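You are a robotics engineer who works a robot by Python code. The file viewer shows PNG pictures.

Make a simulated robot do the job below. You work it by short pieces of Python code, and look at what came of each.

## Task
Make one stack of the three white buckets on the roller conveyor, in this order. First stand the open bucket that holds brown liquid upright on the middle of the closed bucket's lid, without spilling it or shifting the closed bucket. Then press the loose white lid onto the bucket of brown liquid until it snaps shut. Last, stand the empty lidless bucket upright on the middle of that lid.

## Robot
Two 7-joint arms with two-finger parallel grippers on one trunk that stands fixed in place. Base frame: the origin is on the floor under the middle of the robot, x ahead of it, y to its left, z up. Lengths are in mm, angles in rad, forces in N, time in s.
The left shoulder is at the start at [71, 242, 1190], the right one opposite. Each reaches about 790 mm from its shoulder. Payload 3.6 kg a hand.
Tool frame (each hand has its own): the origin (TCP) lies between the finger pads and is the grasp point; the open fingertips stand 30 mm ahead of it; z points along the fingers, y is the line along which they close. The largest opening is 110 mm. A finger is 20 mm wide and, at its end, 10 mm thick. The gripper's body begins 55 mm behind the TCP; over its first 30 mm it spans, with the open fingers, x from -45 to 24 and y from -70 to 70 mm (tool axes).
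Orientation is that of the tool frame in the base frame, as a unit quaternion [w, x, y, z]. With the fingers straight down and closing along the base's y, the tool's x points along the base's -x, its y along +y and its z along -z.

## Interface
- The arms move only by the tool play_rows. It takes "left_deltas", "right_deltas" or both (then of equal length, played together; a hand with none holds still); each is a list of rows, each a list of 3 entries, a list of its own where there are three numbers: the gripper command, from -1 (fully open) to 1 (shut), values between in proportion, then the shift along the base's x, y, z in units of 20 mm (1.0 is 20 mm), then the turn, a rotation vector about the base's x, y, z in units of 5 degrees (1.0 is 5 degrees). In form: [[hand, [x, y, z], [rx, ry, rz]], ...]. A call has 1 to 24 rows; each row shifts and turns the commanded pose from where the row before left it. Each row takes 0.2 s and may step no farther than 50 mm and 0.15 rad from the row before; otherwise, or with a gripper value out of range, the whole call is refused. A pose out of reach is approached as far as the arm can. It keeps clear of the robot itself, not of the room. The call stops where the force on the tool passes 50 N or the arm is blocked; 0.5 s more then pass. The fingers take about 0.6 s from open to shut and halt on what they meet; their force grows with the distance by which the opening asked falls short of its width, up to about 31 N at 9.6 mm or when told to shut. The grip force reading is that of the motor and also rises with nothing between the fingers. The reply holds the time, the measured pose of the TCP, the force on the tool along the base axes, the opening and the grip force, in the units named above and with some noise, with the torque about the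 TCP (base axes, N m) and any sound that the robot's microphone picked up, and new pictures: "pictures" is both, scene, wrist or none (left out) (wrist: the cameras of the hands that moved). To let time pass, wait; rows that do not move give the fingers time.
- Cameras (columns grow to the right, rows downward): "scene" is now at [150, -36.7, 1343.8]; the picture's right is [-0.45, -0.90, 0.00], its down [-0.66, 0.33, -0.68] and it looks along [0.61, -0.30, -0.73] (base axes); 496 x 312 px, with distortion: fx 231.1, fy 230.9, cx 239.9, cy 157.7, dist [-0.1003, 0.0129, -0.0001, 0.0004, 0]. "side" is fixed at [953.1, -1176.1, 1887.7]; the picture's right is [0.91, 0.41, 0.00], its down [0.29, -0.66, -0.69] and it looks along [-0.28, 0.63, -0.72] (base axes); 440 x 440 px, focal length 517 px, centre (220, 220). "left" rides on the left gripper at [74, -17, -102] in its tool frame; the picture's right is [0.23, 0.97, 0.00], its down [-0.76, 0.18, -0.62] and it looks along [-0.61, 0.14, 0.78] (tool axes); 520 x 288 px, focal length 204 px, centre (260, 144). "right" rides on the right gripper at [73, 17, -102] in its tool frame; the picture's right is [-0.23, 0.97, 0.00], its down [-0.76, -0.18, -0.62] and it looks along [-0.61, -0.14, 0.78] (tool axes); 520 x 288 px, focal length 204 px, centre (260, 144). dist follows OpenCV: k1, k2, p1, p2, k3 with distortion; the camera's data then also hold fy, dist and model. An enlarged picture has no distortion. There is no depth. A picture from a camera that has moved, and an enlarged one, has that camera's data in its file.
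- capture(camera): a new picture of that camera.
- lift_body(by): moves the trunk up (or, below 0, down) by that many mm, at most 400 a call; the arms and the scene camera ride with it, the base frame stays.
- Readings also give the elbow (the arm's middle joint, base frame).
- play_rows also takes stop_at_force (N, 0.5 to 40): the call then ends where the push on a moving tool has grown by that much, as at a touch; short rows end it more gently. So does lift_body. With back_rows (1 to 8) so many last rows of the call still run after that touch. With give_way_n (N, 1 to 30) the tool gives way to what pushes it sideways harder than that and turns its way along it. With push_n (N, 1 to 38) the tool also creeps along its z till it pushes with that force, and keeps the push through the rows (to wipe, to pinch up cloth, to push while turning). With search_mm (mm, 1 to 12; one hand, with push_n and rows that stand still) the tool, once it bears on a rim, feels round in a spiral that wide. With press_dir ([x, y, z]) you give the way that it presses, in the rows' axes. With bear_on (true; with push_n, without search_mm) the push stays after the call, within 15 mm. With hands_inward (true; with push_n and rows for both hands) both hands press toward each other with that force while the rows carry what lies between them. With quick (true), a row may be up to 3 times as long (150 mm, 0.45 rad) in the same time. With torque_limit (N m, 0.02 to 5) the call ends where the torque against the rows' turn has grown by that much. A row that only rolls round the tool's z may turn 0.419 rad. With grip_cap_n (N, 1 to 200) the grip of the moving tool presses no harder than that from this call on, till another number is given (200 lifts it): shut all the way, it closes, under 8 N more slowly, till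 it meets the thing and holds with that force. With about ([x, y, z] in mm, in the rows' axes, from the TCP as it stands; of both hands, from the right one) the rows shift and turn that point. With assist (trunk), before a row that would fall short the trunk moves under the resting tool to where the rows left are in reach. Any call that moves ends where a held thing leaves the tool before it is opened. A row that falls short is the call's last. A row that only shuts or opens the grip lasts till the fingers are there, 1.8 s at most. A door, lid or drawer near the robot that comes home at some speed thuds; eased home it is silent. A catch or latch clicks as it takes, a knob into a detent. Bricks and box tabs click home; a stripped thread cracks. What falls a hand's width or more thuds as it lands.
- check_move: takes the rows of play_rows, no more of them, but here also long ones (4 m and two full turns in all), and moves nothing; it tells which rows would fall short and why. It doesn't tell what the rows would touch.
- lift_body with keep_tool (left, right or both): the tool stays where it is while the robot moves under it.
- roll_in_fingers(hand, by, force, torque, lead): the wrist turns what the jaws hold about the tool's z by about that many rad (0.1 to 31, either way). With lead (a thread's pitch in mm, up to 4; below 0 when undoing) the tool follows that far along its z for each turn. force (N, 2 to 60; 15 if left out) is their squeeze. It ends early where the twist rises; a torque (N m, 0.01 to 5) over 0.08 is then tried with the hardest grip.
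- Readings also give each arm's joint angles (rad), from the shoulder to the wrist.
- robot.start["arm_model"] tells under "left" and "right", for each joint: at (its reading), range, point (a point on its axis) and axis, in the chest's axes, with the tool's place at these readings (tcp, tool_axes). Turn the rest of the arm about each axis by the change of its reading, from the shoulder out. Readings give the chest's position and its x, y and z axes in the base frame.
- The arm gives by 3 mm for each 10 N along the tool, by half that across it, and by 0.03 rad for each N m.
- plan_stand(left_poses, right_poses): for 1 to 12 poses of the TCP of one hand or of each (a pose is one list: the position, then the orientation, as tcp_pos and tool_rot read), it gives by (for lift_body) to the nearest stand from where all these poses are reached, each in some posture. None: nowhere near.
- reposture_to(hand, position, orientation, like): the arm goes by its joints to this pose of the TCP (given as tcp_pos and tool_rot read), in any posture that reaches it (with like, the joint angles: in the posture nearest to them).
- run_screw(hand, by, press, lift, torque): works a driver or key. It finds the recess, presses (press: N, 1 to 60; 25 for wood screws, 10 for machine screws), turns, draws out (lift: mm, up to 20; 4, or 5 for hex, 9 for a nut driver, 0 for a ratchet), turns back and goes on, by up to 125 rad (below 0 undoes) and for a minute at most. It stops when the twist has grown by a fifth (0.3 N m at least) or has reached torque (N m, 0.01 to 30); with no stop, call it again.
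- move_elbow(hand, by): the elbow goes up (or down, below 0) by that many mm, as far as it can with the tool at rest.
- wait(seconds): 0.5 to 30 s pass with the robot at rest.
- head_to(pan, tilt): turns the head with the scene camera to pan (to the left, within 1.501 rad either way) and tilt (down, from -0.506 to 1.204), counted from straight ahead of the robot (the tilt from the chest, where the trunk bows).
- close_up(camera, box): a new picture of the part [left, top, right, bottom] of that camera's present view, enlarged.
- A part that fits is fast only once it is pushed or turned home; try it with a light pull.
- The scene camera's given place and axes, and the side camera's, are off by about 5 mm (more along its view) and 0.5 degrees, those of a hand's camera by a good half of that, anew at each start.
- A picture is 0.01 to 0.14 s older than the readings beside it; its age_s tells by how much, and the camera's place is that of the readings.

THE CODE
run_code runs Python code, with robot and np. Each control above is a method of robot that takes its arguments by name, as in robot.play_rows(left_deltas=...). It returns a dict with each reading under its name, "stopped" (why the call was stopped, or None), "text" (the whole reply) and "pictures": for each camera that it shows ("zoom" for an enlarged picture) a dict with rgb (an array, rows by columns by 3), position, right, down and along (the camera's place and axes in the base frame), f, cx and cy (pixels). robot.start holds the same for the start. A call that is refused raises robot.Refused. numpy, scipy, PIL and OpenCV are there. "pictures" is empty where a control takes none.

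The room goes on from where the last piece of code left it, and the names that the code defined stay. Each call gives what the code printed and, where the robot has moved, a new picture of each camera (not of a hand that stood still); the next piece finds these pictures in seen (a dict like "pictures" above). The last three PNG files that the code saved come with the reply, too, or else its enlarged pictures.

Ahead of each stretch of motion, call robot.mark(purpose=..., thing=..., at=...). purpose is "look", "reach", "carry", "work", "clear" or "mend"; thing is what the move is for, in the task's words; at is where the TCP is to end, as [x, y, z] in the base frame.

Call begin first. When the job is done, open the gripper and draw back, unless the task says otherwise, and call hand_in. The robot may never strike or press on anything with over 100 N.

Request:
begin()

```text
The code runs in /workdir/runs/start0.
t: 0.0
left_tcp_pos: [538.4, 114.0, 1189.3]
left_tool_rot: [0.0, 0.0, 1.0, 0.001]
left_ft_force: [-0.2, -0.1, 0.6]
left_wrist_torque: [0.02, -0.01, -0.04]
left_opening: 109.9
left_finger_force: 0.1
left_joint angles: [2.11, 0.353, -1.592, 1.257, 2.698, -2.248, 1.744]
left_elbow: [349.0, 321.0, 1305.2]
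right_tcp_pos: [465.0, -301.6, 1215.6]
right_tool_rot: [0.001, -0.001, 1.0, -0.001]
right_ft_force: [-0.5, -0.5, -0.8]
right_wrist_torque: [0.0, 0.02, 0.02]
right_opening: 109.9
right_finger_force: 0.0
right_joint angles: [2.363, 0.902, -1.782, 1.634, 2.859, -2.342, 1.614]
right_elbow: [248.1, -471.8, 1317.7]
trunk travel left (down, up): [-306.0, 457.0]
chest position: [50.9, 0.2, 1192.6]
chest axes: [[0.9898, -0.0002, -0.1424], [0.0002, 1.0, 0.0001], [0.1424, -0.0001, 0.9898]]
head pan, tilt: [-0.463, 0.824]
at 0 s; pictures: scene, right, left, side
```

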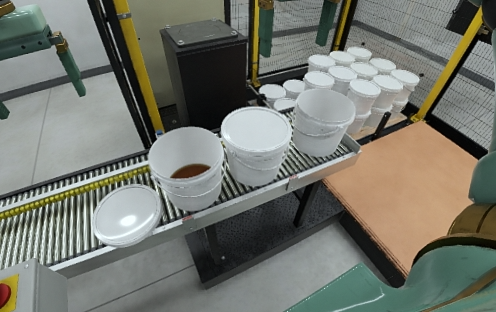

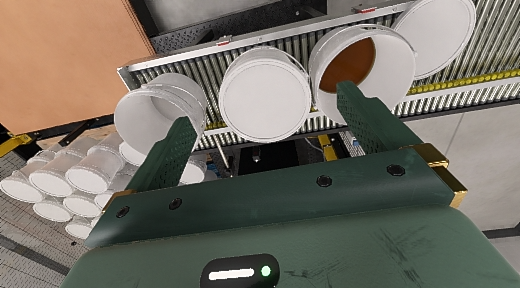

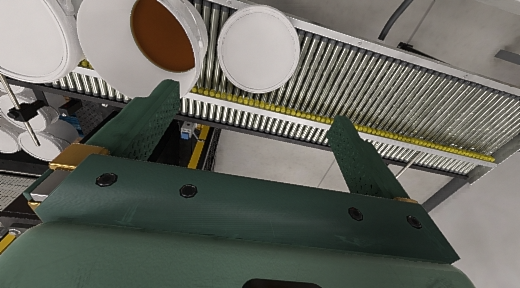

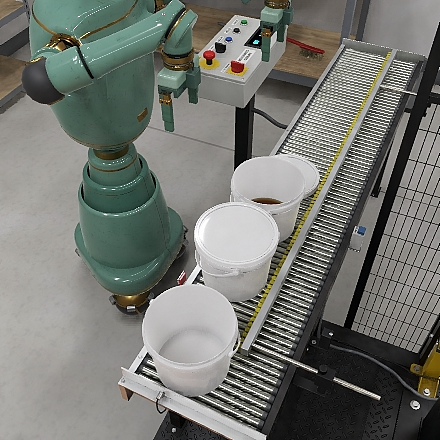

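```python
import numpy as np, cv2, json
from PIL import Image
st=robot.start
for k,v in st.items():
    if k not in('pictures','text'): print(k, v)
for k,p in st['pictures'].items():
    print(k,{a:(b if a!='rgb' else b.shape) for a,b in p.items()})
def save(p,name,s=1):
    im=Image.fromarray(np.asarray(p['rgb']).astype(np.uint8))
    if s!=1: im=im.resize((int(im.width*s),int(im.height*s)),Image.LANCZOS)
    im.save(name)
z1=robot.close_up(camera='scene',box=[80,100,250,260])
print(z1['text']); print({a:(b if a!='rgb' else b.shape) for a,b in z1['pictures']['zoom'].items()})
z2=robot.close_up(camera='scene',box=[200,70,370,200])
z3=robot.close_up(camera='side',box=[170,140,330,310])
```

```text
stopped None
t 0.0
left_tcp_pos [538.4, 114.0, 1189.3]
left_tool_rot [0.0, 0.0, 1.0, 0.001]
left_ft_force [-0.2, -0.1, 0.6]
left_wrist_torque [0.02, -0.01, -0.04]
left_opening 109.9
left_finger_force 0.1
left_joint angles [2.11, 0.353, -1.592, 1.257, 2.698, -2.248, 1.744]
left_elbow [349.0, 321.0, 1305.2]
right_tcp_pos [465.0, -301.6, 1215.6]
right_tool_rot [0.001, -0.001, 1.0, -0.001]
right_ft_force [-0.5, -0.5, -0.8]
right_wrist_torque [0.0, 0.02, 0.02]
right_opening 109.9
right_finger_force 0.0
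right_joint angles [2.363, 0.902, -1.782, 1.634, 2.859, -2.342, 1.614]
right_elbow [248.1, -471.8, 1317.7]
trunk travel left (down, up) [-306.0, 457.0]
chest position [50.9, 0.2, 1192.6]
chest axes [[0.9898, -0.0002, -0.1424], [0.0002, 1.0, 0.0001], [0.1424, -0.0001, 0.9898]]
head pan, tilt [-0.463, 0.824]
arm_model {'left': {'at': [2.1101, 0.35256, -1.59139, 1.25629, 2.69828, -2.24868, 1.74323], 'range': [[-1.15192, 2.96706], [-0.40143, 2.56563], [-2.56563, 2.56563], [0.03491, 2.51327], [-2.86234, 2.86234], [-2.86234, 2.86234], [-3.00197, 3.00197]], 'point': [[19.3, 173.8, 0.2], [19.3, 241.8, 0.2], [94.6, 274.1, 45.3], [279.4, 322.2, 155.3], [348.8, 267.8, 195.0], [454.7, 114.0, 254.0], [462.7, 114.0, 199.6]], 'axis': [[0.0, -1.0, 0.0001], [-0.514, 0.0001, 0.8578], [-0.8051, -0.3453, -0.4823], [0.5077, 0.0193, -0.8613], [-0.5406, 0.7855, -0.3011], [-0.9167, 0.1481, 0.3711], [-0.1452, -0.0008, 0.9894]], 'slides': [False, False, False, False, False, False, False], 'tcp': [482.3, 114.2, 66.0], 'tool_axes': [[-0.9894, -0.0001, -0.1452], [-0.0002, 1.0, 0.0008], [0.1452, 0.0008, -0.9894]]}, 'right': {'at': [2.36335, 0.90164, -1.78198, 1.63276, 2.8592, -2.34276, 1.61513], 'range': [[-1.15192, 2.96706], [-0.40143, 2.56563], [-2.56563, 2.56563], [0.03491, 2.51327], [-2.86234, 2.86234], [-2.86234, 2.86234], [-3.00197, 3.00197]], 'point': [[19.3, -173.6, 0.2], [19.3, -241.6, 0.2], [60.0, -315.0, 41.6], [175.1, -468.6, 149.8], [249.8, -430.1, 197.6], [378.9, -302.0, 270.3], [386.8, -302.1, 215.8]], 'axis': [[0.0, -1.0, 0.0001], [0.7125, -0.0001, -0.7016], [0.4352, -0.7843, 0.4421], [-0.5813, 0.1302, 0.8032], [0.6592, 0.654, 0.3711], [0.9282, 0.0391, -0.37], [0.1445, -0.0014, -0.9895]], 'slides': [False, False, False, False, False, False, False], 'tcp': [406.3, -302.3, 82.2], 'tool_axes':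 [[-0.9895, -0.0016, -0.1445], [-0.0014, 1.0, -0.0016], [0.1445, -0.0014, -0.9895]]}}
scene {'position': array([ 150. ,  -36.7, 1343.8]), 'right': array([-4.458e-01, -8.951e-01,  2.000e-04]), 'down': array([-0.6575,  0.3273, -0.6787]), 'along': array([ 0.6075, -0.3027, -0.7344]), 'f': 231.1, 'cx': 239.9, 'cy': 157.7, 'fy': 230.9, 'dist': array([-1.003e-01,  1.290e-02, -1.000e-04,  4.000e-04,  0.000e+00]), 'model': 'radial', 'age_s': 0.047, 'rgb': (312, 496, 3)}
right {'position': array([ 392.3, -284.6, 1318.2]), 'right': array([ 2.265e-01,  9.741e-01, -4.000e-04]), 'down': array([ 0.7594, -0.1764,  0.6263]), 'along': array([ 0.6099, -0.1421, -0.7796]), 'f': 204.1, 'cx': 260.0, 'cy': 144.0, 'age_s': 0.046, 'rgb': (288, 520, 3)}
left {'position': array([ 465.8,   96. , 1291.6]), 'right': array([-0.2273,  0.9738,  0.    ]), 'down': array([0.7598, 0.1774, 0.6255]), 'along': array([ 0.6092,  0.1423, -0.7803]), 'f': 204.1, 'cx': 260.0, 'cy': 144.0, 'age_s': 0.015, 'rgb': (288, 520, 3)}
side {'position': array([  953.1, -1176.1,  1887.7]), 'right': array([0.914 , 0.4058, 0.    ]), 'down': array([ 0.2932, -0.6603, -0.6914]), 'along': array([-0.2806,  0.6319, -0.7225]), 'f': 517.1, 'cx': 220.0, 'cy': 220.0, 'age_s': 0.097, 'rgb': (440, 440, 3)}
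1.82 times; it has an f, cx and cy of its own
{'position': array([ 150. ,  -36.7, 1343.8]), 'right': array([-4.458e-01, -8.951e-01,  2.000e-04]), 'down': array([-0.6575,  0.3273, -0.6787]), 'along': array([ 0.6075, -0.3027, -0.7344]), 'f': 419.8, 'cx': 394.9, 'cy': 111.2, 'age_s': 0.047, 'rgb': (312, 496, 3)}
at 0 s; pictures: 002_zoom.png, 003_zoom.png, 004_zoom.png
```

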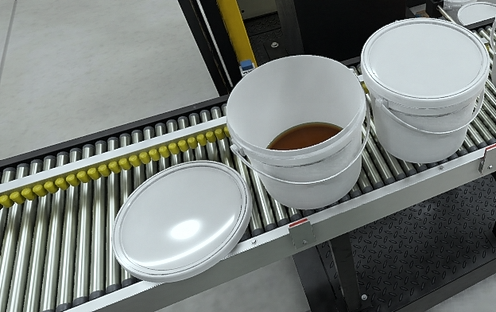

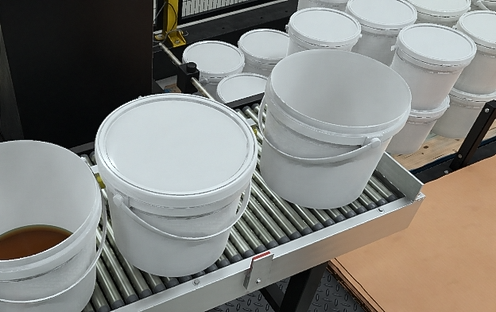

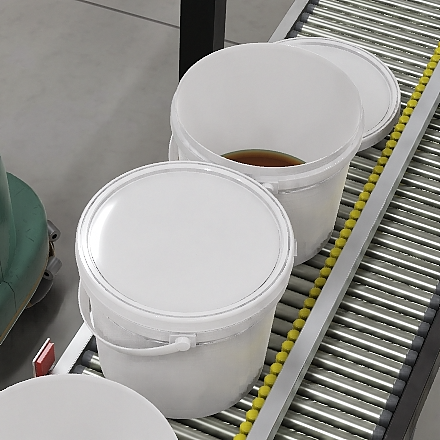

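```python
Z={}
def cu(name,cam,box):
    r=robot.close_up(camera=cam,box=box); p=r['pictures']['zoom']; Z[name]=p; return p
Z['s1']=z1['pictures']['zoom'];Z['s2']=z2['pictures']['zoom'];Z['d1']=z3['pictures']['zoom']
p=cu('s_lid','scene',[85,180,175,252]); save(p,'a.png',2)
p=cu('s_liq','scene',[140,120,235,215]); save(p,'b.png',2)
p=cu('l_lid','left',[195,0,325,100]); save(p,'c.png',2)
for n in ['s_lid','s_liq','l_lid']: print({a:(b if a!='rgb' else b.shape) for a,b in Z[n].items()})
```

```text
{'position': array([ 150. ,  -36.7, 1343.8]), 'right': array([-4.458e-01, -8.951e-01,  2.000e-04]), 'down': array([-0.6575,  0.3273, -0.6787]), 'along': array([ 0.6075, -0.3027, -0.7344]), 'f': 917.4, 'cx': 706.9, 'cy': -89.4, 'age_s': 0.047, 'rgb': (312, 496, 3)}
{'position': array([ 150. ,  -36.7, 1343.8]), 'right': array([-4.458e-01, -8.951e-01,  2.000e-04]), 'down': array([-0.6575,  0.3273, -0.6787]), 'along': array([ 0.6075, -0.3027, -0.7344]), 'f': 739.2, 'cx': 419.7, 'cy': 123.2, 'age_s': 0.047, 'rgb': (312, 496, 3)}
{'position': array([ 465.8,   96. , 1291.6]), 'right': array([-0.2273,  0.9738,  0.    ]), 'down': array([0.7598, 0.1774, 0.6255]), 'along': array([ 0.6092,  0.1423, -0.7803]), 'f': 587.9, 'cx': 260.0, 'cy': 414.7, 'age_s': 0.015, 'rgb': (288, 520, 3)}
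at 0 s; pictures: a.png, b.png, c.png
```

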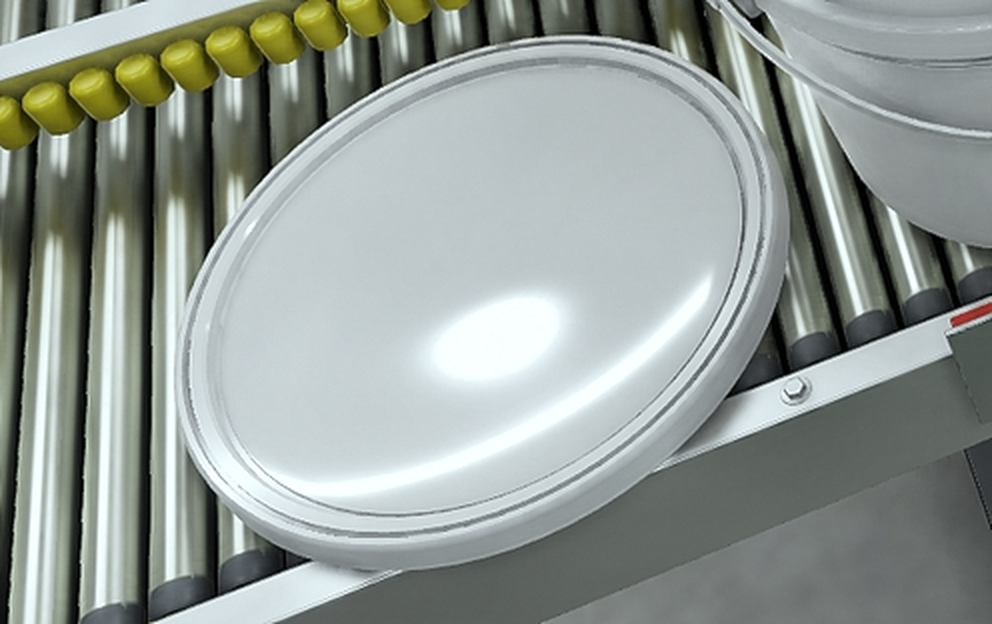

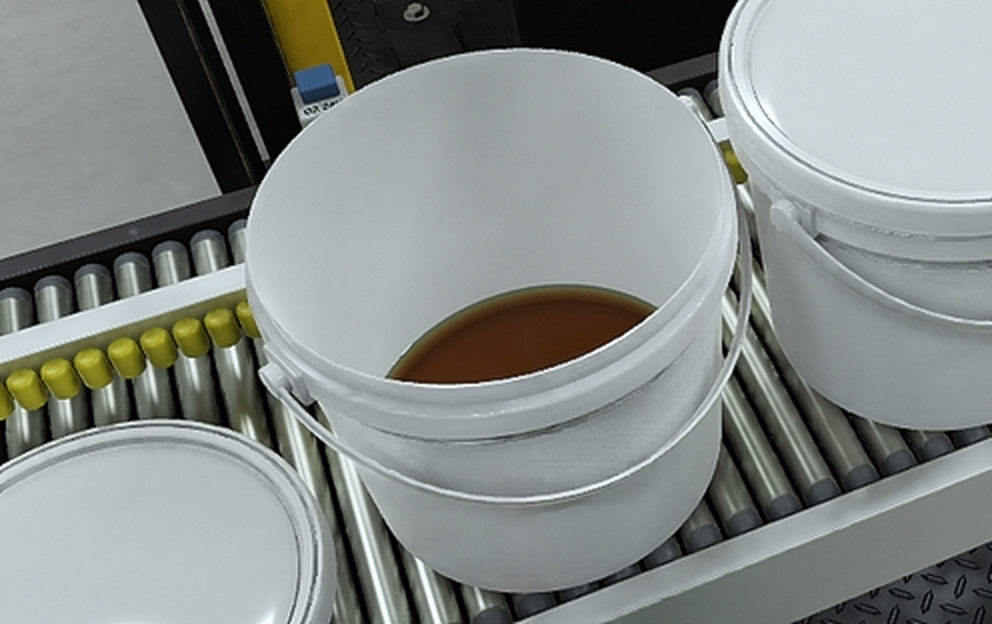

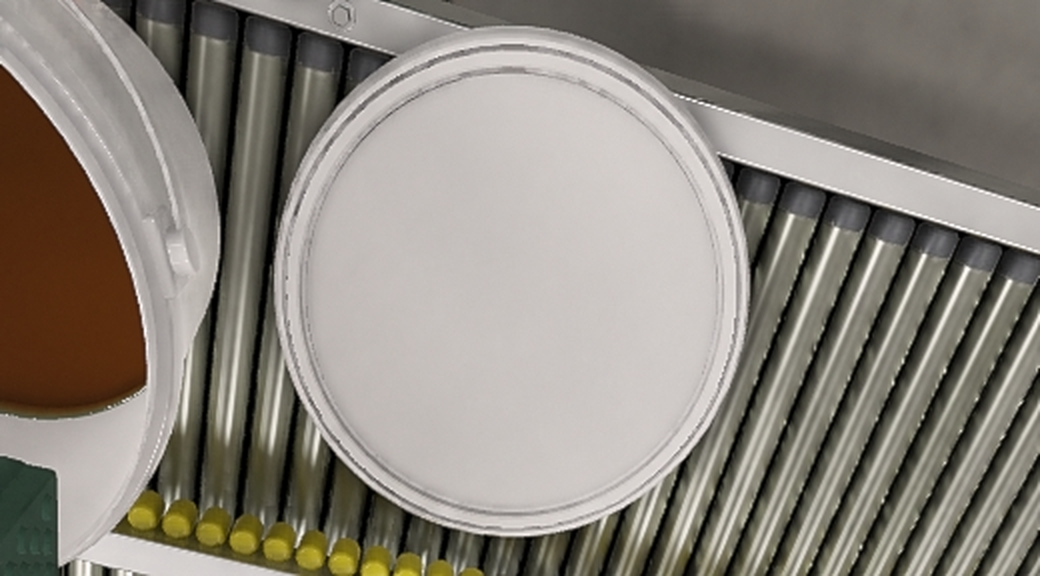

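```python
p=cu('r_liq','right',[295,10,435,130]); save(p,'a.png',2)
p=cu('r_cl','right',[205,35,325,150]); save(p,'b.png',2)
p=cu('r_em','right',[100,60,220,160]); save(p,'c.png',2)
for n in ['r_liq','r_cl','r_em']: print({a:(b if a!='rgb' else b.shape) for a,b in Z[n].items()})
```

```text
{'position': array([ 392.3, -284.6, 1318.2]), 'right': array([ 2.265e-01,  9.741e-01, -4.000e-04]), 'down': array([ 0.7594, -0.1764,  0.6263]), 'along': array([ 0.6099, -0.1421, -0.7796]), 'f': 489.9, 'cx': 8.0, 'cy': 321.6, 'age_s': 0.046, 'rgb': (288, 520, 3)}
{'position': array([ 392.3, -284.6, 1318.2]), 'right': array([ 2.265e-01,  9.741e-01, -4.000e-04]), 'down': array([ 0.7594, -0.1764,  0.6263]), 'along': array([ 0.6099, -0.1421, -0.7796]), 'f': 511.2, 'cx': 247.5, 'cy': 273.0, 'age_s': 0.046, 'rgb': (288, 520, 3)}
{'position': array([ 392.3, -284.6, 1318.2]), 'right': array([ 2.265e-01,  9.741e-01, -4.000e-04]), 'down': array([ 0.7594, -0.1764,  0.6263]), 'along': array([ 0.6099, -0.1421, -0.7796]), 'f': 587.9, 'cx': 548.0, 'cy': 241.9, 'age_s': 0.046, 'rgb': (288, 520, 3)}
at 0 s; pictures: a.png, b.png, c.png
```

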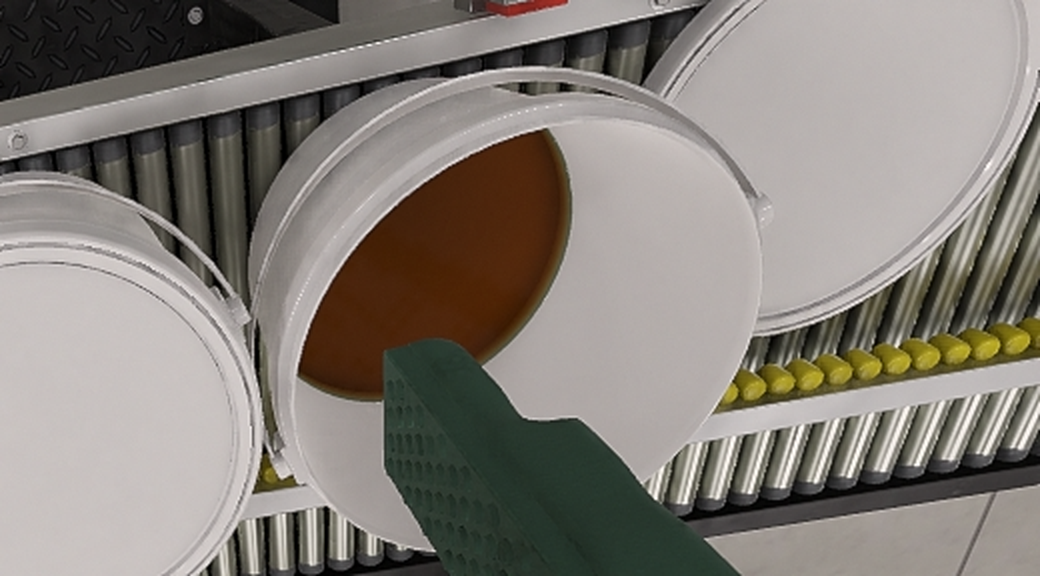

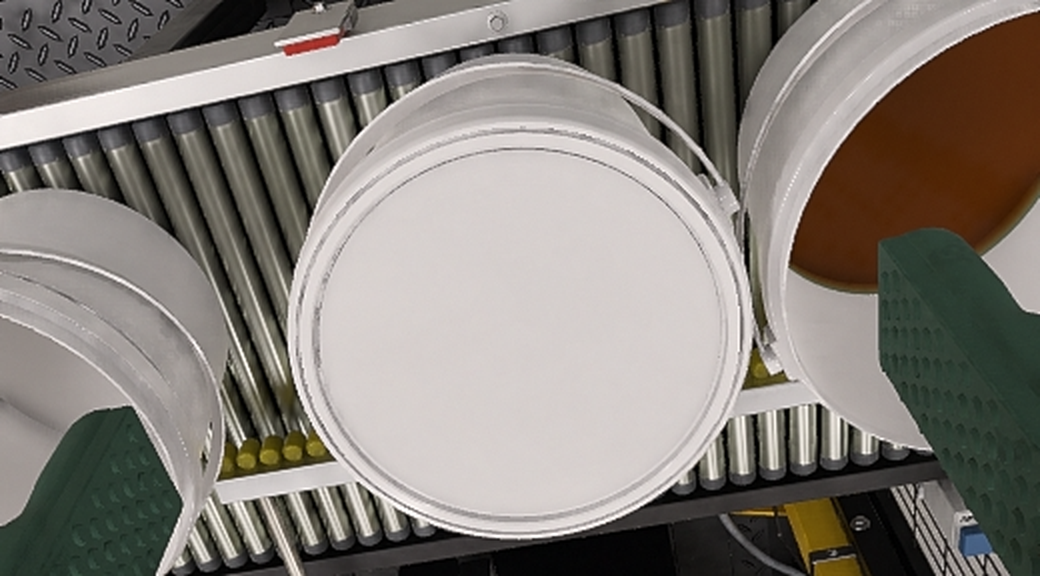

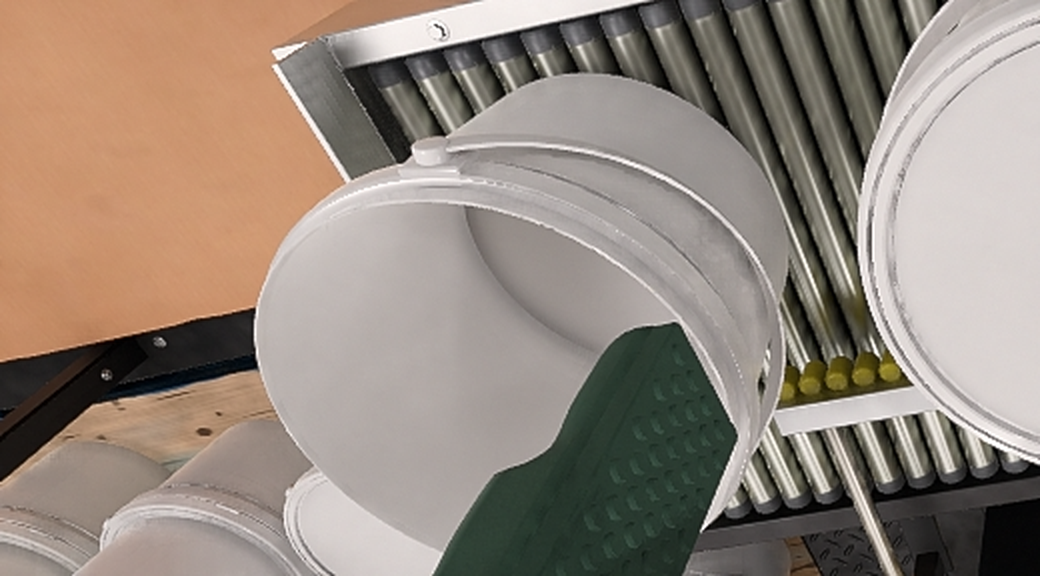

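```python
p=cu('d_liq','side',[222,145,327,250]); save(p,'a.png',2)
p=cu('d_cl','side',[182,195,292,305]); save(p,'b.png',2)
p=cu('d_em','side',[130,278,255,403]); save(p,'c.png',2)
for n in ['d_liq','d_cl','d_em']: print({a:(b if a!='rgb' else b.shape) for a,b in Z[n].items()})
```

```text
{'position': array([  953.1, -1176.1,  1887.7]), 'right': array([0.914 , 0.4058, 0.    ]), 'down': array([ 0.2932, -0.6603, -0.6914]), 'along': array([-0.2806,  0.6319, -0.7225]), 'f': 2166.8, 'cx': -8.4, 'cy': 314.3, 'age_s': 0.097, 'rgb': (440, 440, 3)}
{'position': array([  953.1, -1176.1,  1887.7]), 'right': array([0.914 , 0.4058, 0.    ]), 'down': array([ 0.2932, -0.6603, -0.6914]), 'along': array([-0.2806,  0.6319, -0.7225]), 'f': 2068.3, 'cx': 152.0, 'cy': 100.0, 'age_s': 0.097, 'rgb': (440, 440, 3)}
{'position': array([  953.1, -1176.1,  1887.7]), 'right': array([0.914 , 0.4058, 0.    ]), 'down': array([ 0.2932, -0.6603, -0.6914]), 'along': array([-0.2806,  0.6319, -0.7225]), 'f': 1820.1, 'cx': 316.8, 'cy': -204.2, 'age_s': 0.097, 'rgb': (440, 440, 3)}
at 0 s; pictures: a.png, b.png, c.png
```

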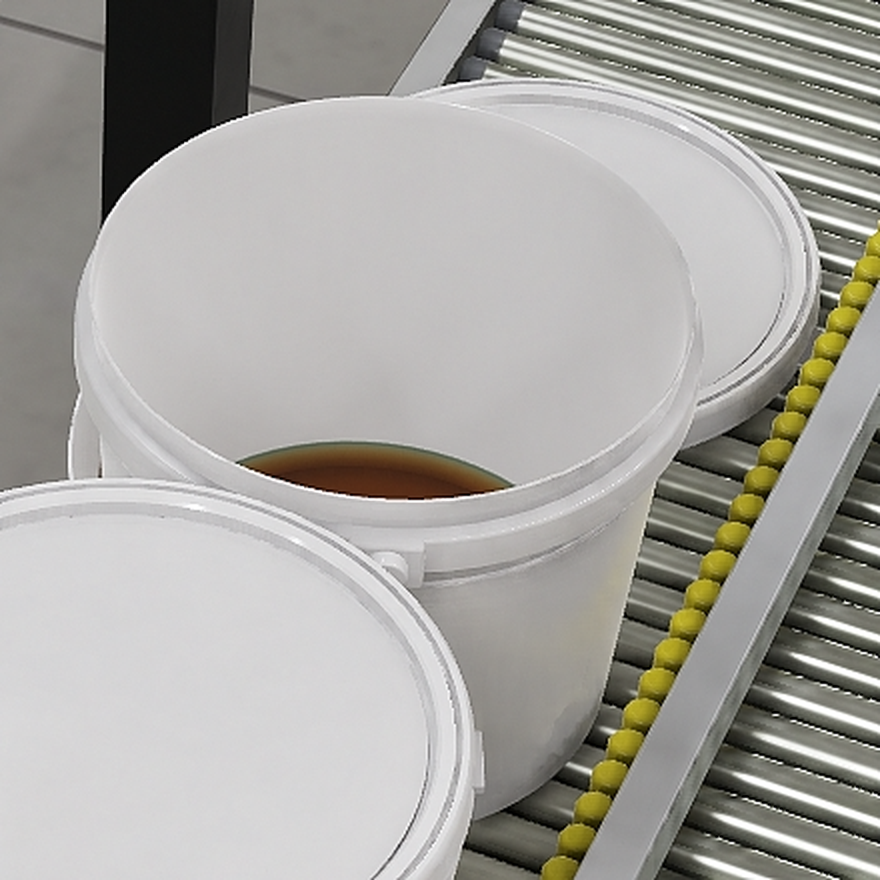

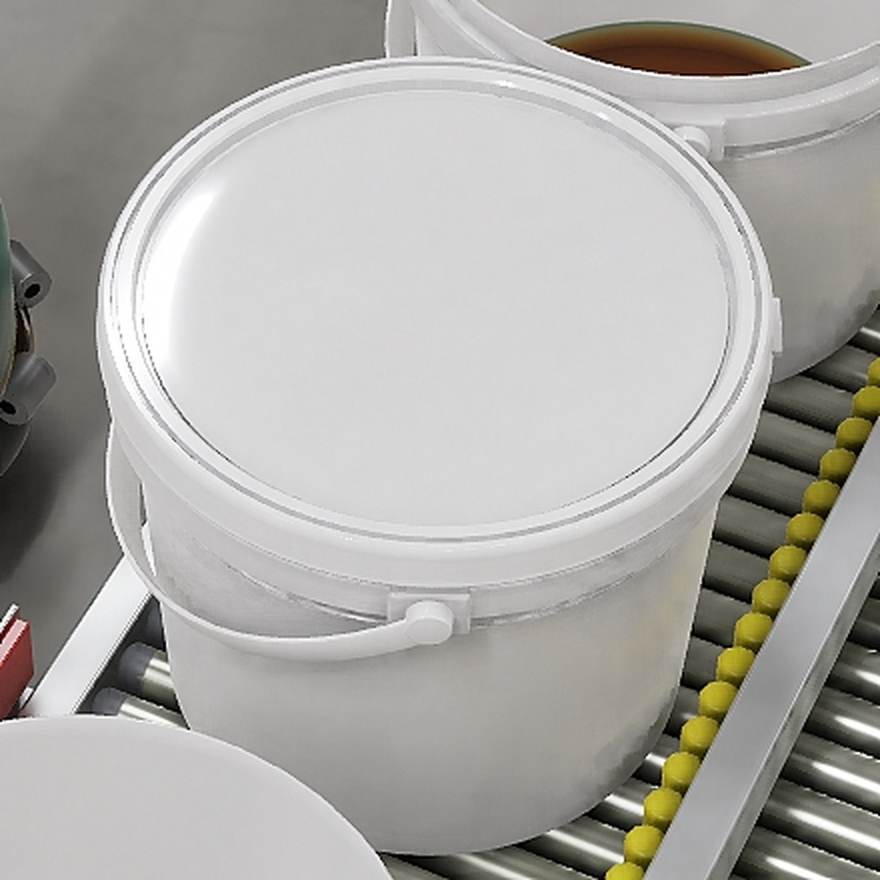

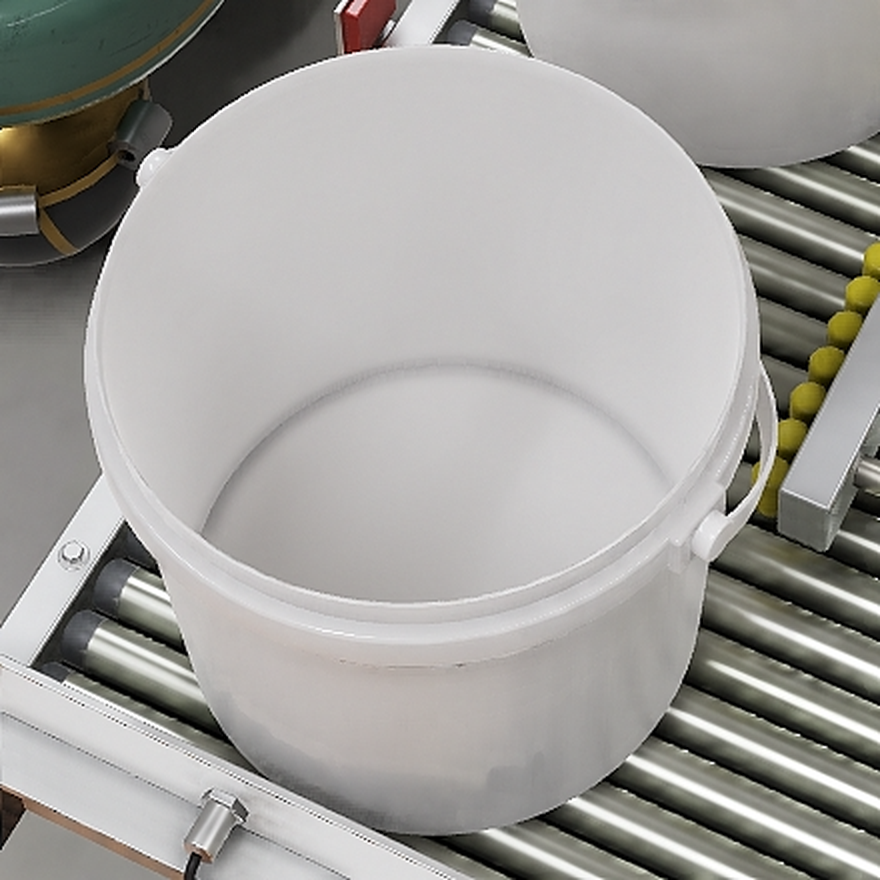

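```python
from scipy.optimize import least_squares
from scipy.spatial.transform import Rotation as Rot
def proj(p,X):
    X=np.atleast_2d(X)-p['position']
    x=X@p['right'];y=X@p['down'];z=X@p['along']
    u=x/z;v=y/z
    if 'dist' in p and p['dist'] is not None:
        k1,k2,p1,p2,k3=p['dist'];r2=u*u+v*v;g=1+k1*r2+k2*r2**2+k3*r2**3
        u,v=u*g+2*p1*u*v+p2*(r2+2*u*u),v*g+p1*(r2+2*v*v)+2*p2*u*v
    return np.c_[p['f']*u+p['cx'],p.get('fy',p['f'])*v+p['cy']]
def ray(p,uv):
    uv=np.atleast_2d(np.array(uv,float))
    d=((uv[:,0]-p['cx'])/p['f'])[:,None]*p['right']+((uv[:,1]-p['cy'])/p.get('fy',p['f']))[:,None]*p['down']+p['along']
    return d/np.linalg.norm(d,axis=1)[:,None]
def onplane(p,uv,c,n=(0,0,1)):
    d=ray(p,uv);n=np.array(n,float);c=np.array(c,float) if np.ndim(c) else np.array([0,0,c],float)
    t=((c-p['position'])@n)/(d@n)
    return p['position']+t[:,None]*d
def tri(obs):
    A=np.zeros((3,3));b=np.zeros(3)
    for p,uv in obs:
        d=ray(p,uv)[0];M=np.eye(3)-np.outer(d,d);A+=M;b+=M@p['position']
    X=np.linalg.solve(A,b)
    return X,[round(float(np.linalg.norm(np.cross(X-p['position'],ray(p,uv)[0]))),1) for p,uv in obs]
def circ(c,r,n=(0,0,1),N=360):
    n=np.array(n,float);n/=np.linalg.norm(n);a=np.cross([0,1,0],n);a/=np.linalg.norm(a);b=np.cross(n,a)
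    t=np.linspace(0,2*np.pi,N,endpoint=False)
    return np.array(c)+r*(np.cos(t)[:,None]*a+np.sin(t)[:,None]*b)
def fitc(obs,x0,tilt=False,fixr=None,fixz=None):
    def unpack(x):
        c=np.array(x[:3]);r=x[3] if fixr is None else fixr
        if fixz is not None: c[2]=fixz
        n=np.array([x[4],x[5],1.]) if tilt else np.array([0,0,1.])
        return c,r,n/np.linalg.norm(n)
    def res(x):
        c,r,n=unpack(x);o=[]
        for p,uv in obs:
            o.append(np.linalg.norm(onplane(p,uv,c,n)-c,axis=1)-r)
        return np.concatenate(o)
    s=least_squares(res,list(x0)+([0,0] if tilt else []),loss='soft_l1')
    c,r,n=unpack(s.x);return c.round(1),round(r,1),n.round(3),round(float(np.std(s.fun)),2)
P={}
P['s_liq']=np.array([(520,48),(600,57),(680,100),(725,170),(655,310),(560,363),(470,382),(390,379),(300,341),(255,280),(247,235),(270,170),(350,97),(440,58)])/2
P['d_liq']=np.array([(370,97),(250,116),(150,173),(95,260),(100,340),(160,415),(238,462),(330,493),(420,500),(515,487),(620,440),(688,360),(690,280),(640,195),(560,140),(460,105)])/2
P['r_liq']=np.array([(600,118),(548,128),(450,168),(370,235),(320,305),(298,375),(298,450),(340,515),(420,549),(650,478),(720,400),(760,300),(755,220),(700,145)])/2
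for ks in (['s_liq','d_liq','r_liq'],['s_liq','d_liq'],['s_liq','r_liq'],['d_liq','r_liq']):
    print(ks,fitc([(Z[k],P[k]) for k in ks],[550,-100,900,100]))
P['d_em']=np.array([(440,44),(300,68),(190,135),(115,235),(97,350),(125,450),(200,535),(300,587),(400,603),(520,590),(620,540),(710,440),(745,320),(720,205),(640,110),(540,60)])/2
P['r_em']=np.array([(410,200),(340,212),(285,255),(257,330),(275,410),(340,490),(430,545),(520,218),(600,258),(675,320),(735,425)])/2
P['s2e']=np.array([(320,49),(290,56),(269,80),(282,105),(320,127),(365,133),(400,119),(411,96),(395,72),(360,55)])
print(fitc([(Z['d_em'],P['d_em']),(Z['r_em'],P['r_em']),(Z['s2'],P['s2e'])],[550,-600,900,100]))
print(fitc([(Z['d_em'],P['d_em']),(Z['r_em'],P['r_em'])],[550,-600,900,100]))
```

```text
['s_liq', 'd_liq', 'r_liq'] (array([ 623.7, -100. ,  886.7]), np.float64(101.7), array([0., 0., 1.]), 3.34)
['s_liq', 'd_liq'] (array([626.2, -96.5, 886.7]), np.float64(103.0), array([0., 0., 1.]), 3.85)
['s_liq', 'r_liq'] (array([ 622.7, -101.2,  886.5]), np.float64(101.3), array([0., 0., 1.]), 1.1)
['d_liq', 'r_liq'] (array([626.7, -97.5, 888. ]), np.float64(103.7), array([0., 0., 1.]), 2.85)
(array([ 629.6, -615.5,  881.9]), np.float64(104.2), array([0., 0., 1.]), 3.07)
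(array([ 630.7, -616. ,  883.4]), np.float64(103.6), array([0., 0., 1.]), 1.43)
at 0 s; pictures: none, as the robot has not moved
```

```python
p=cu('s_cl','scene',[212,100,302,192]); save(p,'a.png',2)
p=cu('l_liq','left',[60,0,240,110]); save(p,'b.png',2)
p=cu('r_lid','right',[375,0,495,90]); save(p,'c.png',2)
for n in ['s_cl','l_liq','r_lid']: print({a:(b if a!='rgb' else b.shape) for a,b in Z[n].items() if a in('f','cx','cy')})
```

```text
{'f': 772.1, 'cx': 189.8, 'cy': 195.6}
{'f': 534.5, 'cx': 548.0, 'cy': 377.0}
{'f': 653.2, 'cx': -300.0, 'cy': 460.8}
at 0 s; pictures: a.png, b.png, c.png
```

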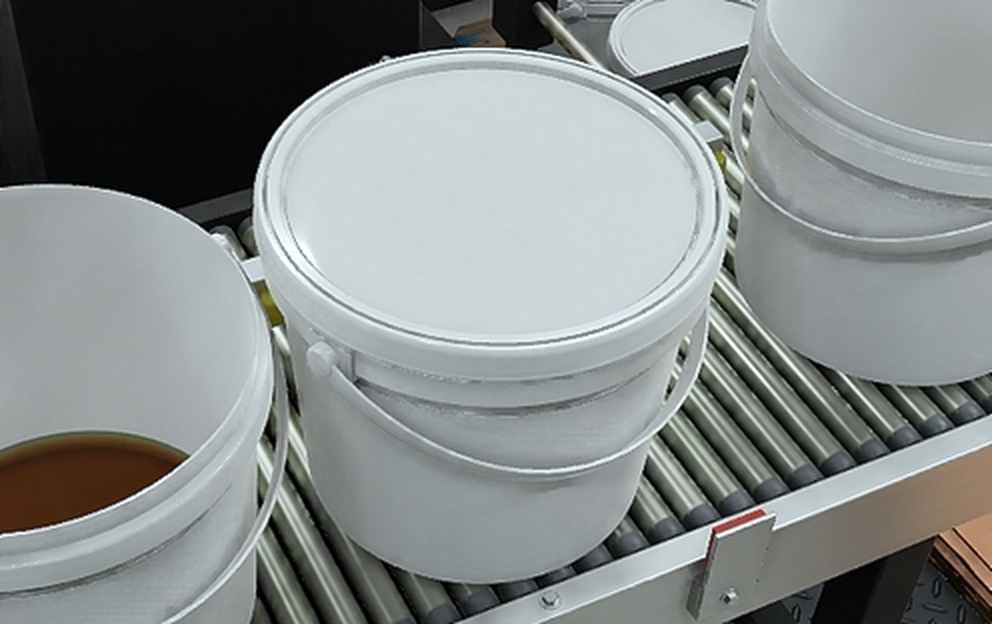

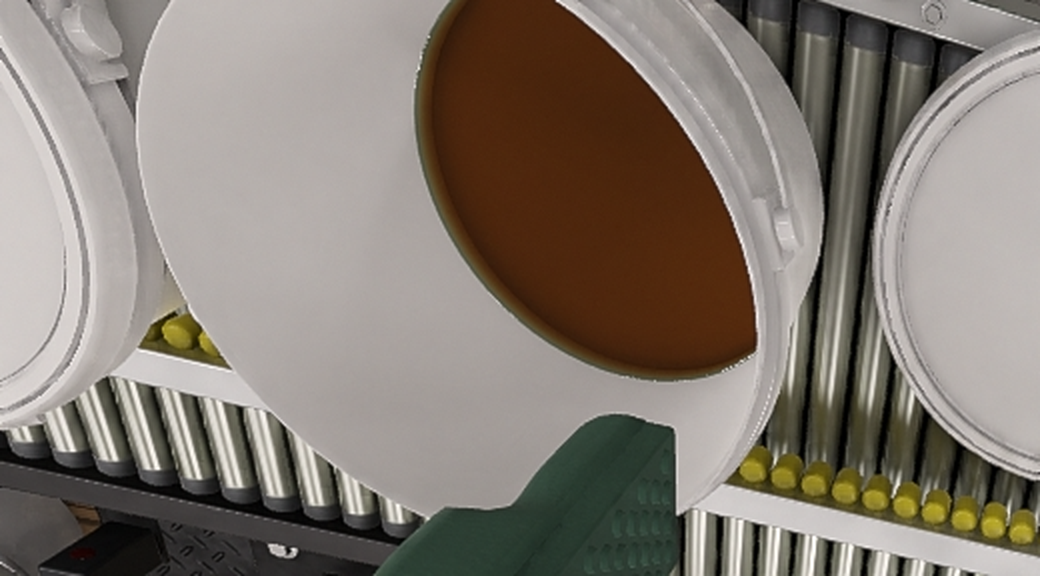

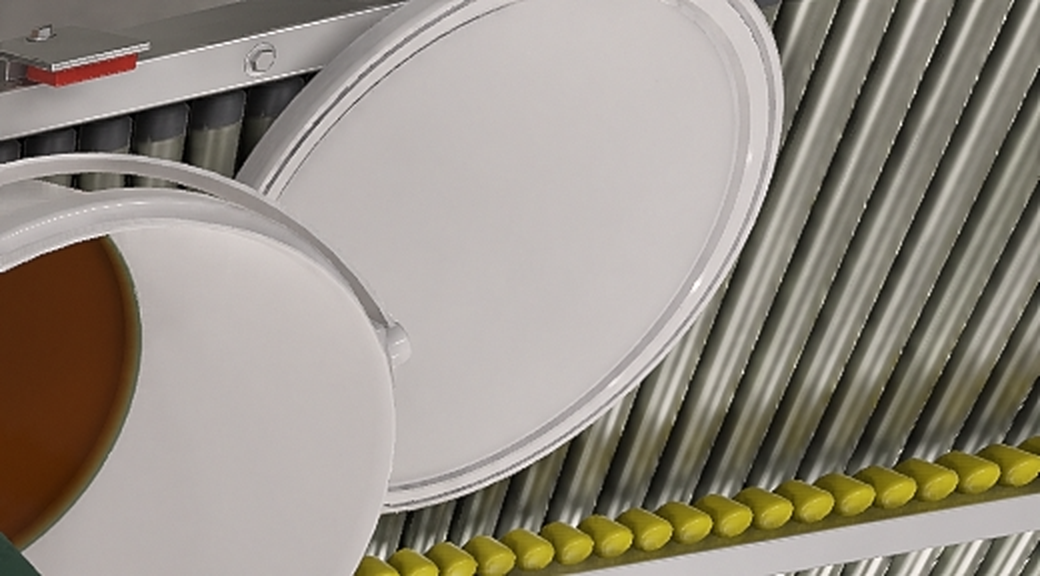

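```python
A=lambda l:np.array(l,float)/2
circs={ # name: list of (pic,pts)
'liq':[('s_liq',P['s_liq']),('d_liq',P['d_liq']),('r_liq',P['r_liq']),
       ('l_liq',A([(165,8),(143,70),(137,140),(152,225),(200,330),(270,412),(350,472),(420,506),(557,2),(640,70),(710,170),(750,270),(757,345)]))],
'em':[('d_em',P['d_em']),('r_em',P['r_em']),('s2',P['s2e'])],
# inner top edge of the ridge
'cl_in':[('d_cl',A([(150,365),(185,430),(250,483),(330,514),(430,525),(540,512),(620,480),(690,420),(725,345),(430,79),(300,100),(200,163),(560,95),(660,153)])),
         ('r_cl',A([(520,148),(440,163),(370,210),(330,270),(600,163),(670,210),(712,275),(722,330),(520,521),(420,494),(340,420),(314,335),(620,495),(700,425)])),
         ('s_cl',A([(286,205),(310,265),(380,313),(490,334),(590,318),(665,275),(697,215),(490,62),(400,75),(320,118),(580,76),(660,120)]))],
'lid_in':[('s_lid',A([(222,410),(260,470),(330,506),(400,515),(500,497),(600,447),(690,360),(738,265),(745,200),(570,57),(470,69),(370,112),(280,188),(218,290),(660,75)])),
          ('l_lid',A([(513,68),(420,90),(345,155),(303,280),(330,400),(410,486),(513,514),(620,484),(700,395),(725,280),(690,165),(610,92)])),
          ('r_lid',A([(277,200),(340,125),(420,55),(500,8),(748,80),(745,170),(700,285),(620,380),(520,453),(420,489)]))],
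'surf':[('l_liq',A([(447,0),(420,55),(415,110),(435,200),(490,290),(570,355),(660,381),(720,374),(755,355)])),
        ('r_liq',A([(548,130),(572,200),(555,280),(500,350),(380,402),(330,394),(300,377)])),
        ('s_liq',A([(388,377),(430,330),(500,293),(560,284),(620,292),(655,308)])),
        ('d_liq',A([(238,461),(300,445),(370,441),(450,455),(515,485)]))],
'bot_liq':[('s_liq',A([(400,537),(450,577),(520,593),(600,580),(670,538),(712,478)])),('d_liq',A([(475,821),(520,800),(560,768),(590,725)]))],
'bot_cl':[('s_cl',A([(325,510),(390,565),(480,584),(560,570),(620,525)])),('d_cl',A([(390,853),(450,855),(540,838),(620,795),(665,735)]))],
'bot_em':[('d_em',A([(250,760),(330,812),(430,836),(540,815),(620,765),(680,690)])),('r_em',A([(500,100),(580,73),(660,87),(740,145),(785,220)])),('s_cl',A([(750,315),(820,362),(900,384),(970,380)]))],
}
pts={'bolt1':[('s_lid',A([796,388])),('l_lid',A([341,14])),('r_lid',A([262,60]))],
     'bolt2':[('s_cl',A([549,599])),('r_cl',A([497,21]))],
     'bolt3':[('d_em',A([72,552])),('r_em',A([438,31])),('s2',np.array([381,210.]))]}
cams={'s':'scene','d':'side','r':'right','l':'left'}
def corr(p,d):
    q=dict(p);R=Rot.from_rotvec(d[3:]).as_matrix();q['position']=p['position']+d[:3]
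    for k in('right','down','along'):q[k]=R@p[k]
    return q
x0c={'liq':[623,-100,886,102],'em':[630,-615,886,102],'cl_in':[625,-335,890,95],'lid_in':[580,125,720,95],'surf':[623,-100,740,90],'bot_liq':[623,-100,700,88],'bot_cl':[625,-335,700,88],'bot_em':[630,-615,700,88]}
cn=list(x0c);pn=list(pts)
x0=np.concatenate([np.zeros(24)]+[x0c[k] for k in cn]+[tri([(Z[a],b) for a,b in pts[k]])[0] for k in pn]+[[0,0]])
def unp(x):
    D={k:x[6*i:6*i+6] for i,k in enumerate('sdrl')}
    C={k:x[24+4*i:28+4*i] for i,k in enumerate(cn)};o=24+4*len(cn)
    Q={k:x[o+3*i:o+3*i+3] for i,k in enumerate(pn)}
    return D,C,Q,x[-2:]
def res(x):
    D,C,Q,t=unp(x);o=[]
    for k in 'sdrl':
        sp,sr=(5,0.009) if k in 'sd' else (2.5,0.0045)
        o+= [D[k][:3]/sp*1.3,D[k][3:]/sr*1.3]
    for k in cn:
        n=np.array([t[0],t[1],1]) if k=='lid_in' else np.array([0,0,1.]);n=n/np.linalg.norm(n)
        for a,uv in circs[k]:
            o.append((np.linalg.norm(onplane(corr(Z[a],D[a[0]]),uv,C[k][:3],n)-C[k][:3],axis=1)-C[k][3])/0.8)
    for k in pn:
        for a,uv in pts[k]:
            p=corr(Z[a],D[a[0]]);o.append((proj(p,Q[k])[0]-uv)/p['f']*np.linalg.norm(Q[k]-p['position'])/0.8)
    o+=[(C['liq'][2:]-C['em'][2:])/0.3,(C['liq'][:2]-C['surf'][:2])/0.5,(C['liq'][:2]-C['bot_liq'][:2])/0.5,(C['em'][:2]-C['bot_em'][:2])/0.5,(C['cl_in'][:2]-C['bot_cl'][:2])/0.5,
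        (C['bot_liq'][2:]-C['bot_cl'][2:])/0.3,(C['bot_liq'][2:]-C['bot_em'][2:])/0.3,(C['cl_in'][3:]-C['lid_in'][3:])/0.3]
    return np.concatenate(o)
s=least_squares(res,x0,loss='soft_l1',x_scale=np.r_[np.tile([1,1,1,.002,.002,.002],4),np.ones(len(x0)-26),.01,.01])
D,C,Q,t=unp(s.x)
np.set_printoptions(suppress=True,precision=3,linewidth=160)
for k in D:print(k,D[k][:3].round(1),np.degrees(D[k][3:]).round(2))
for k in C:print(k,C[k].round(1))
print(Q,t,np.std(s.fun))
```

```text
s [-6.5 -1.4  4.7] [ 0.15 -0.12  0.42]
d [ 0.8  8.2 -3.9] [-0.29 -0.05  0.29]
r [-1.  -0.6  2.5] [-0.02  0.1  -0.08]
l [ 2.6  0.  -2.8] [ 0.13 -0.05 -0.16]
liq [625.8 -99.7 882.9 103.1]
em [ 630.8 -618.3  882.5  103.6]
cl_in [ 620.9 -327.7  887.5   96.9]
lid_in [620.4 129.2 715.1  96.9]
surf [625.8 -99.4 721.6  91.3]
bot_liq [625.3 -99.9 701.5  92. ]
bot_cl [ 621.3 -327.6  701.4   92.3]
bot_em [ 631.7 -618.7  701.6   91.8]
{'bolt1': array([525.073,  34.784, 700.923]), 'bolt2': array([ 514.086, -313.163,  702.694]), 'bolt3': array([ 504.876, -661.476,  702.494])} [-0.022 -0.012] 1.7315270464437786
at 0 s; pictures: none, as the robot has not moved
```

```python
p=cu('d_lid6','side',[285,150,325,200]); save(p,'a.png',2)
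p=cu('l_lid6','left',[235,0,285,30]); save(p,'b.png',2)
p=cu('s_liq6','scene',[142,150,192,200]); save(p,'c.png',2)
for n in ['d_lid6','l_lid6','s_liq6']: print({a:(b if a!='rgb' else b.shape) for a,b in Z[n].items() if a in('f','cx','cy')})
for k in cn:
    n=np.array([t[0],t[1],1]) if k=='lid_in' else np.array([0,0,1.]);n=n/np.linalg.norm(n)
    for a,uv in circs[k]:
        print(k,a,(np.linalg.norm(onplane(corr(Z[a],D[a[0]]),uv,C[k][:3],n)-C[k][:3],axis=1)-C[k][3]).round(1))
```

```text
{'f': 4550.2, 'cx': -528.0, 'cy': 616.0}
{'f': 1959.7, 'cx': 260.0, 'cy': 1382.4}
{'f': 1408.1, 'cx': 699.5, 'cy': 47.6}
liq s_liq [ 0.5  0.9 -0.1  2.  -0.8 -0.7 -0.5  0.2  0.1 -0.3  0.6  0.5 -0.6  0.8]
liq d_liq [-0.3 -0.5 -1.2 -0.2  1.  -0.4 -1.1 -0.  -0.3 -0.5 -0.2  1.  -0.1 -0.3 -1.  -0.1]
liq r_liq [ 2.   0.4 -0.2 -1.  -0.5 -0.9  0.9  0.5 -1.  -0.4 -0.4 -0.   0.5  1.7]
liq l_liq [ 0.4 -0.3 -0.1  0.4  1.7  0.7 -1.5 -3.5 -0.7  0.5  0.   0.4 -0.2]
em d_em [-0.   0.2  0.   0.6 -0.3 -0.1 -0.6 -0.4 -0.4  0.9  0.4 -0.3 -0.2 -0.1 -0.1 -0.2]
em r_em [ 0.2  1.1 -0.5 -0.5  0.7  0.6 -1.  -1.1 -2.8 -2.8  0.2]
em s2 [ 2.3 -0.6  2.8  5.7 11.5 12.   2.5  0.2  0.1 -0.2]
cl_in d_cl [ 0.1  2.4  3.1  2.2  0.5  0.3  0.3 -0.3 -1.3  0.9  1.2 -0.3  3.6  2.3]
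cl_in r_cl [ 0.5  0.6 -0.3 -1.1  0.  -1.1 -1.4 -1.7 -0.3 -3.2 -2.6 -0.4 -0.8  0.6]
cl_in s_cl [-1.3  1.5  1.7  0.  -1.8 -2.1 -2.2  0.8 -0.7 -0.9  1.5  0.8]
lid_in s_lid [-1.3 -0.2 -0.1  0.4  0.6  0.6  0.1  0.1  0.3 -0.9 -0.4  0.3  0.1  0.6  0.6]
lid_in l_lid [-0.5 -0.1  0.2  0.2  0.1  0.1 -0.7 -0.4 -0.2  0.6  0.9 -0. ]
lid_in r_lid [ 0.4 -2.1 -1.8 -0.5  0.5 -0.8  0.3 -0.1  0.4  0.3]
surf l_liq [ 0.7  0.6 -0.1 -0.7 -0.3  0.6  0.7  1.2  0.8]
surf r_liq [-0.6 -0.5  0.  -0.9  0.1 -0.2 -0.5]
surf s_liq [-1.2 -0.3  0.7  0.2 -0.2 -1.1]
surf d_liq [-0.  -0.1  0.4  0.7  0.1]
bot_liq s_liq [-1.1 -0.1  0.4  0.6  0.2 -0.6]
bot_liq d_liq [ 0.3  0.1 -0.3 -0.7]
bot_cl s_cl [-0.   0.4 -0.2  0.5  0.1]
bot_cl d_cl [-0.5 -0.4  0.5  1.9  0.9]
bot_em d_em [ 0.  -0.5  0.6  0.1 -0.3  0.2]
bot_em r_em [-0.1 -0.2  0.4 -1.2 -0.1]
bot_em s_cl [ 2.1 -1.6 -1.   0.2]
at 0 s; pictures: a.png, b.png, c.png
```

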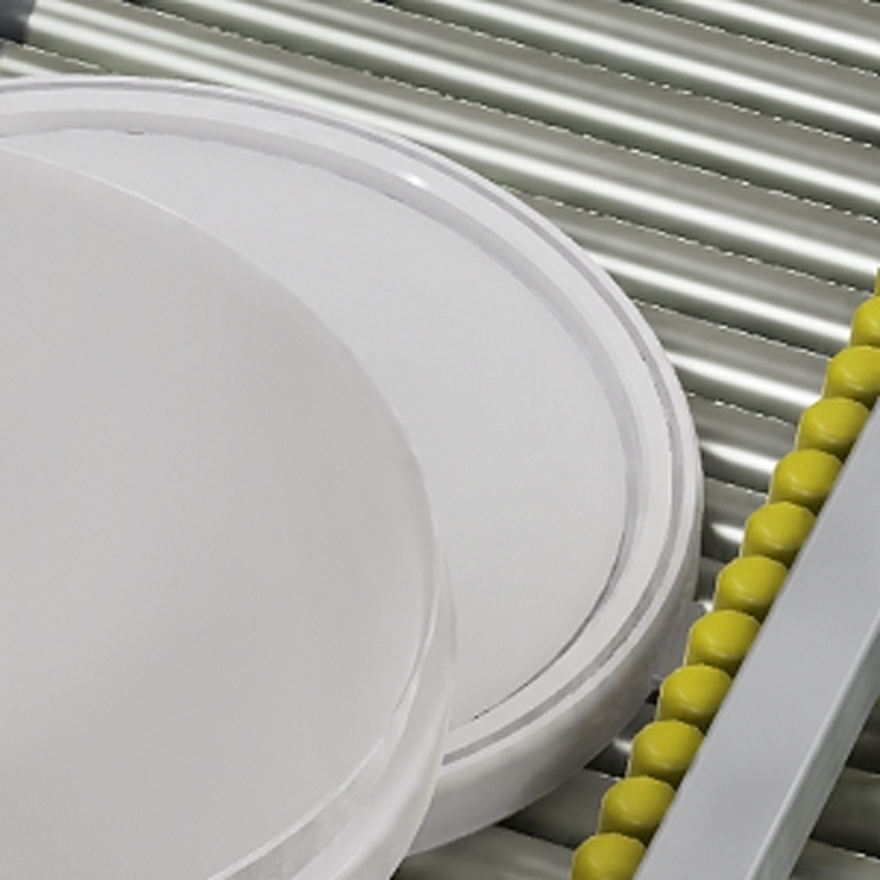

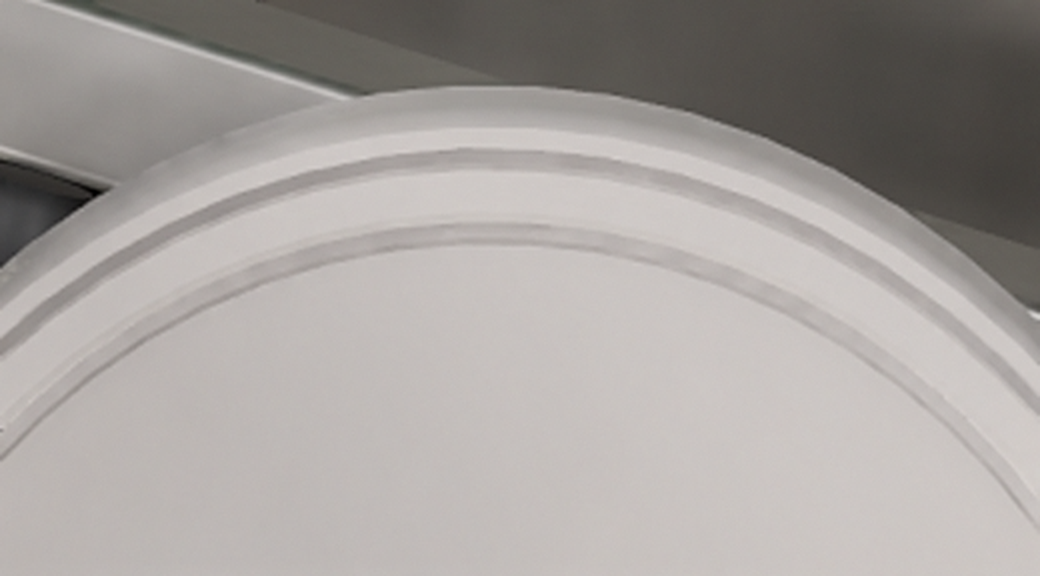

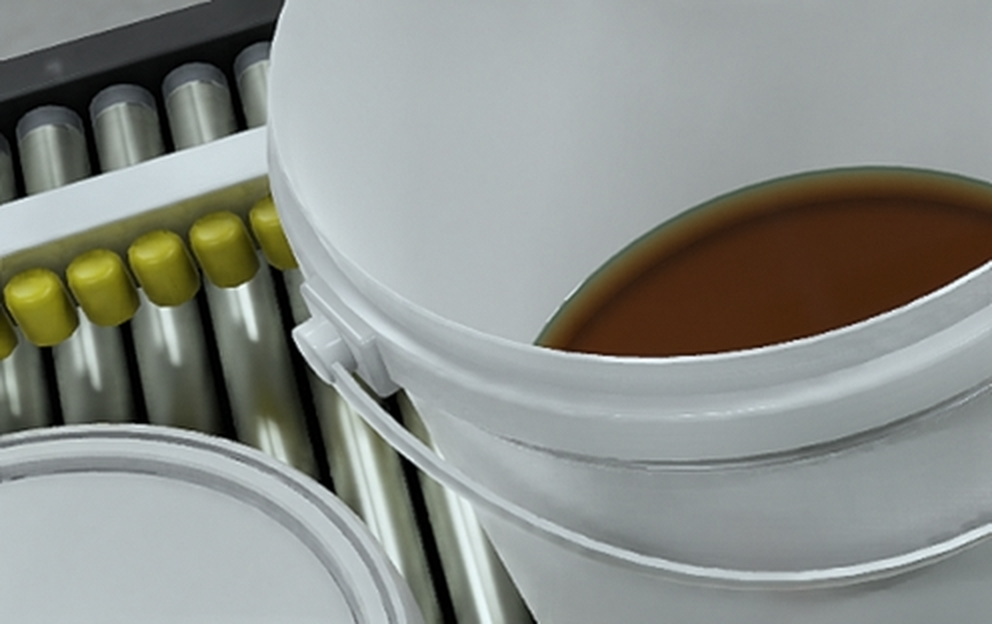

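```python
p=cu('d_hand','side',[140,45,230,135]); save(p,'a.png',2)
p=cu('d_box','side',[180,0,310,130]); save(p,'b.png',2)
p=cu('s_hand','scene',[0,0,130,125]); save(p,'c.png',2)
for n in ['d_hand','d_box','s_hand']: print({a:(b if a!='rgb' else b.shape) for a,b in Z[n].items() if a in('f','cx','cy')})
```

```text
{'f': 2527.9, 'cx': 391.1, 'cy': 855.6}
{'f': 1750.1, 'cx': 135.4, 'cy': 744.6}
{'f': 468.2, 'cx': 626.3, 'cy': 379.5}
at 0 s; pictures: a.png, b.png, c.png
```

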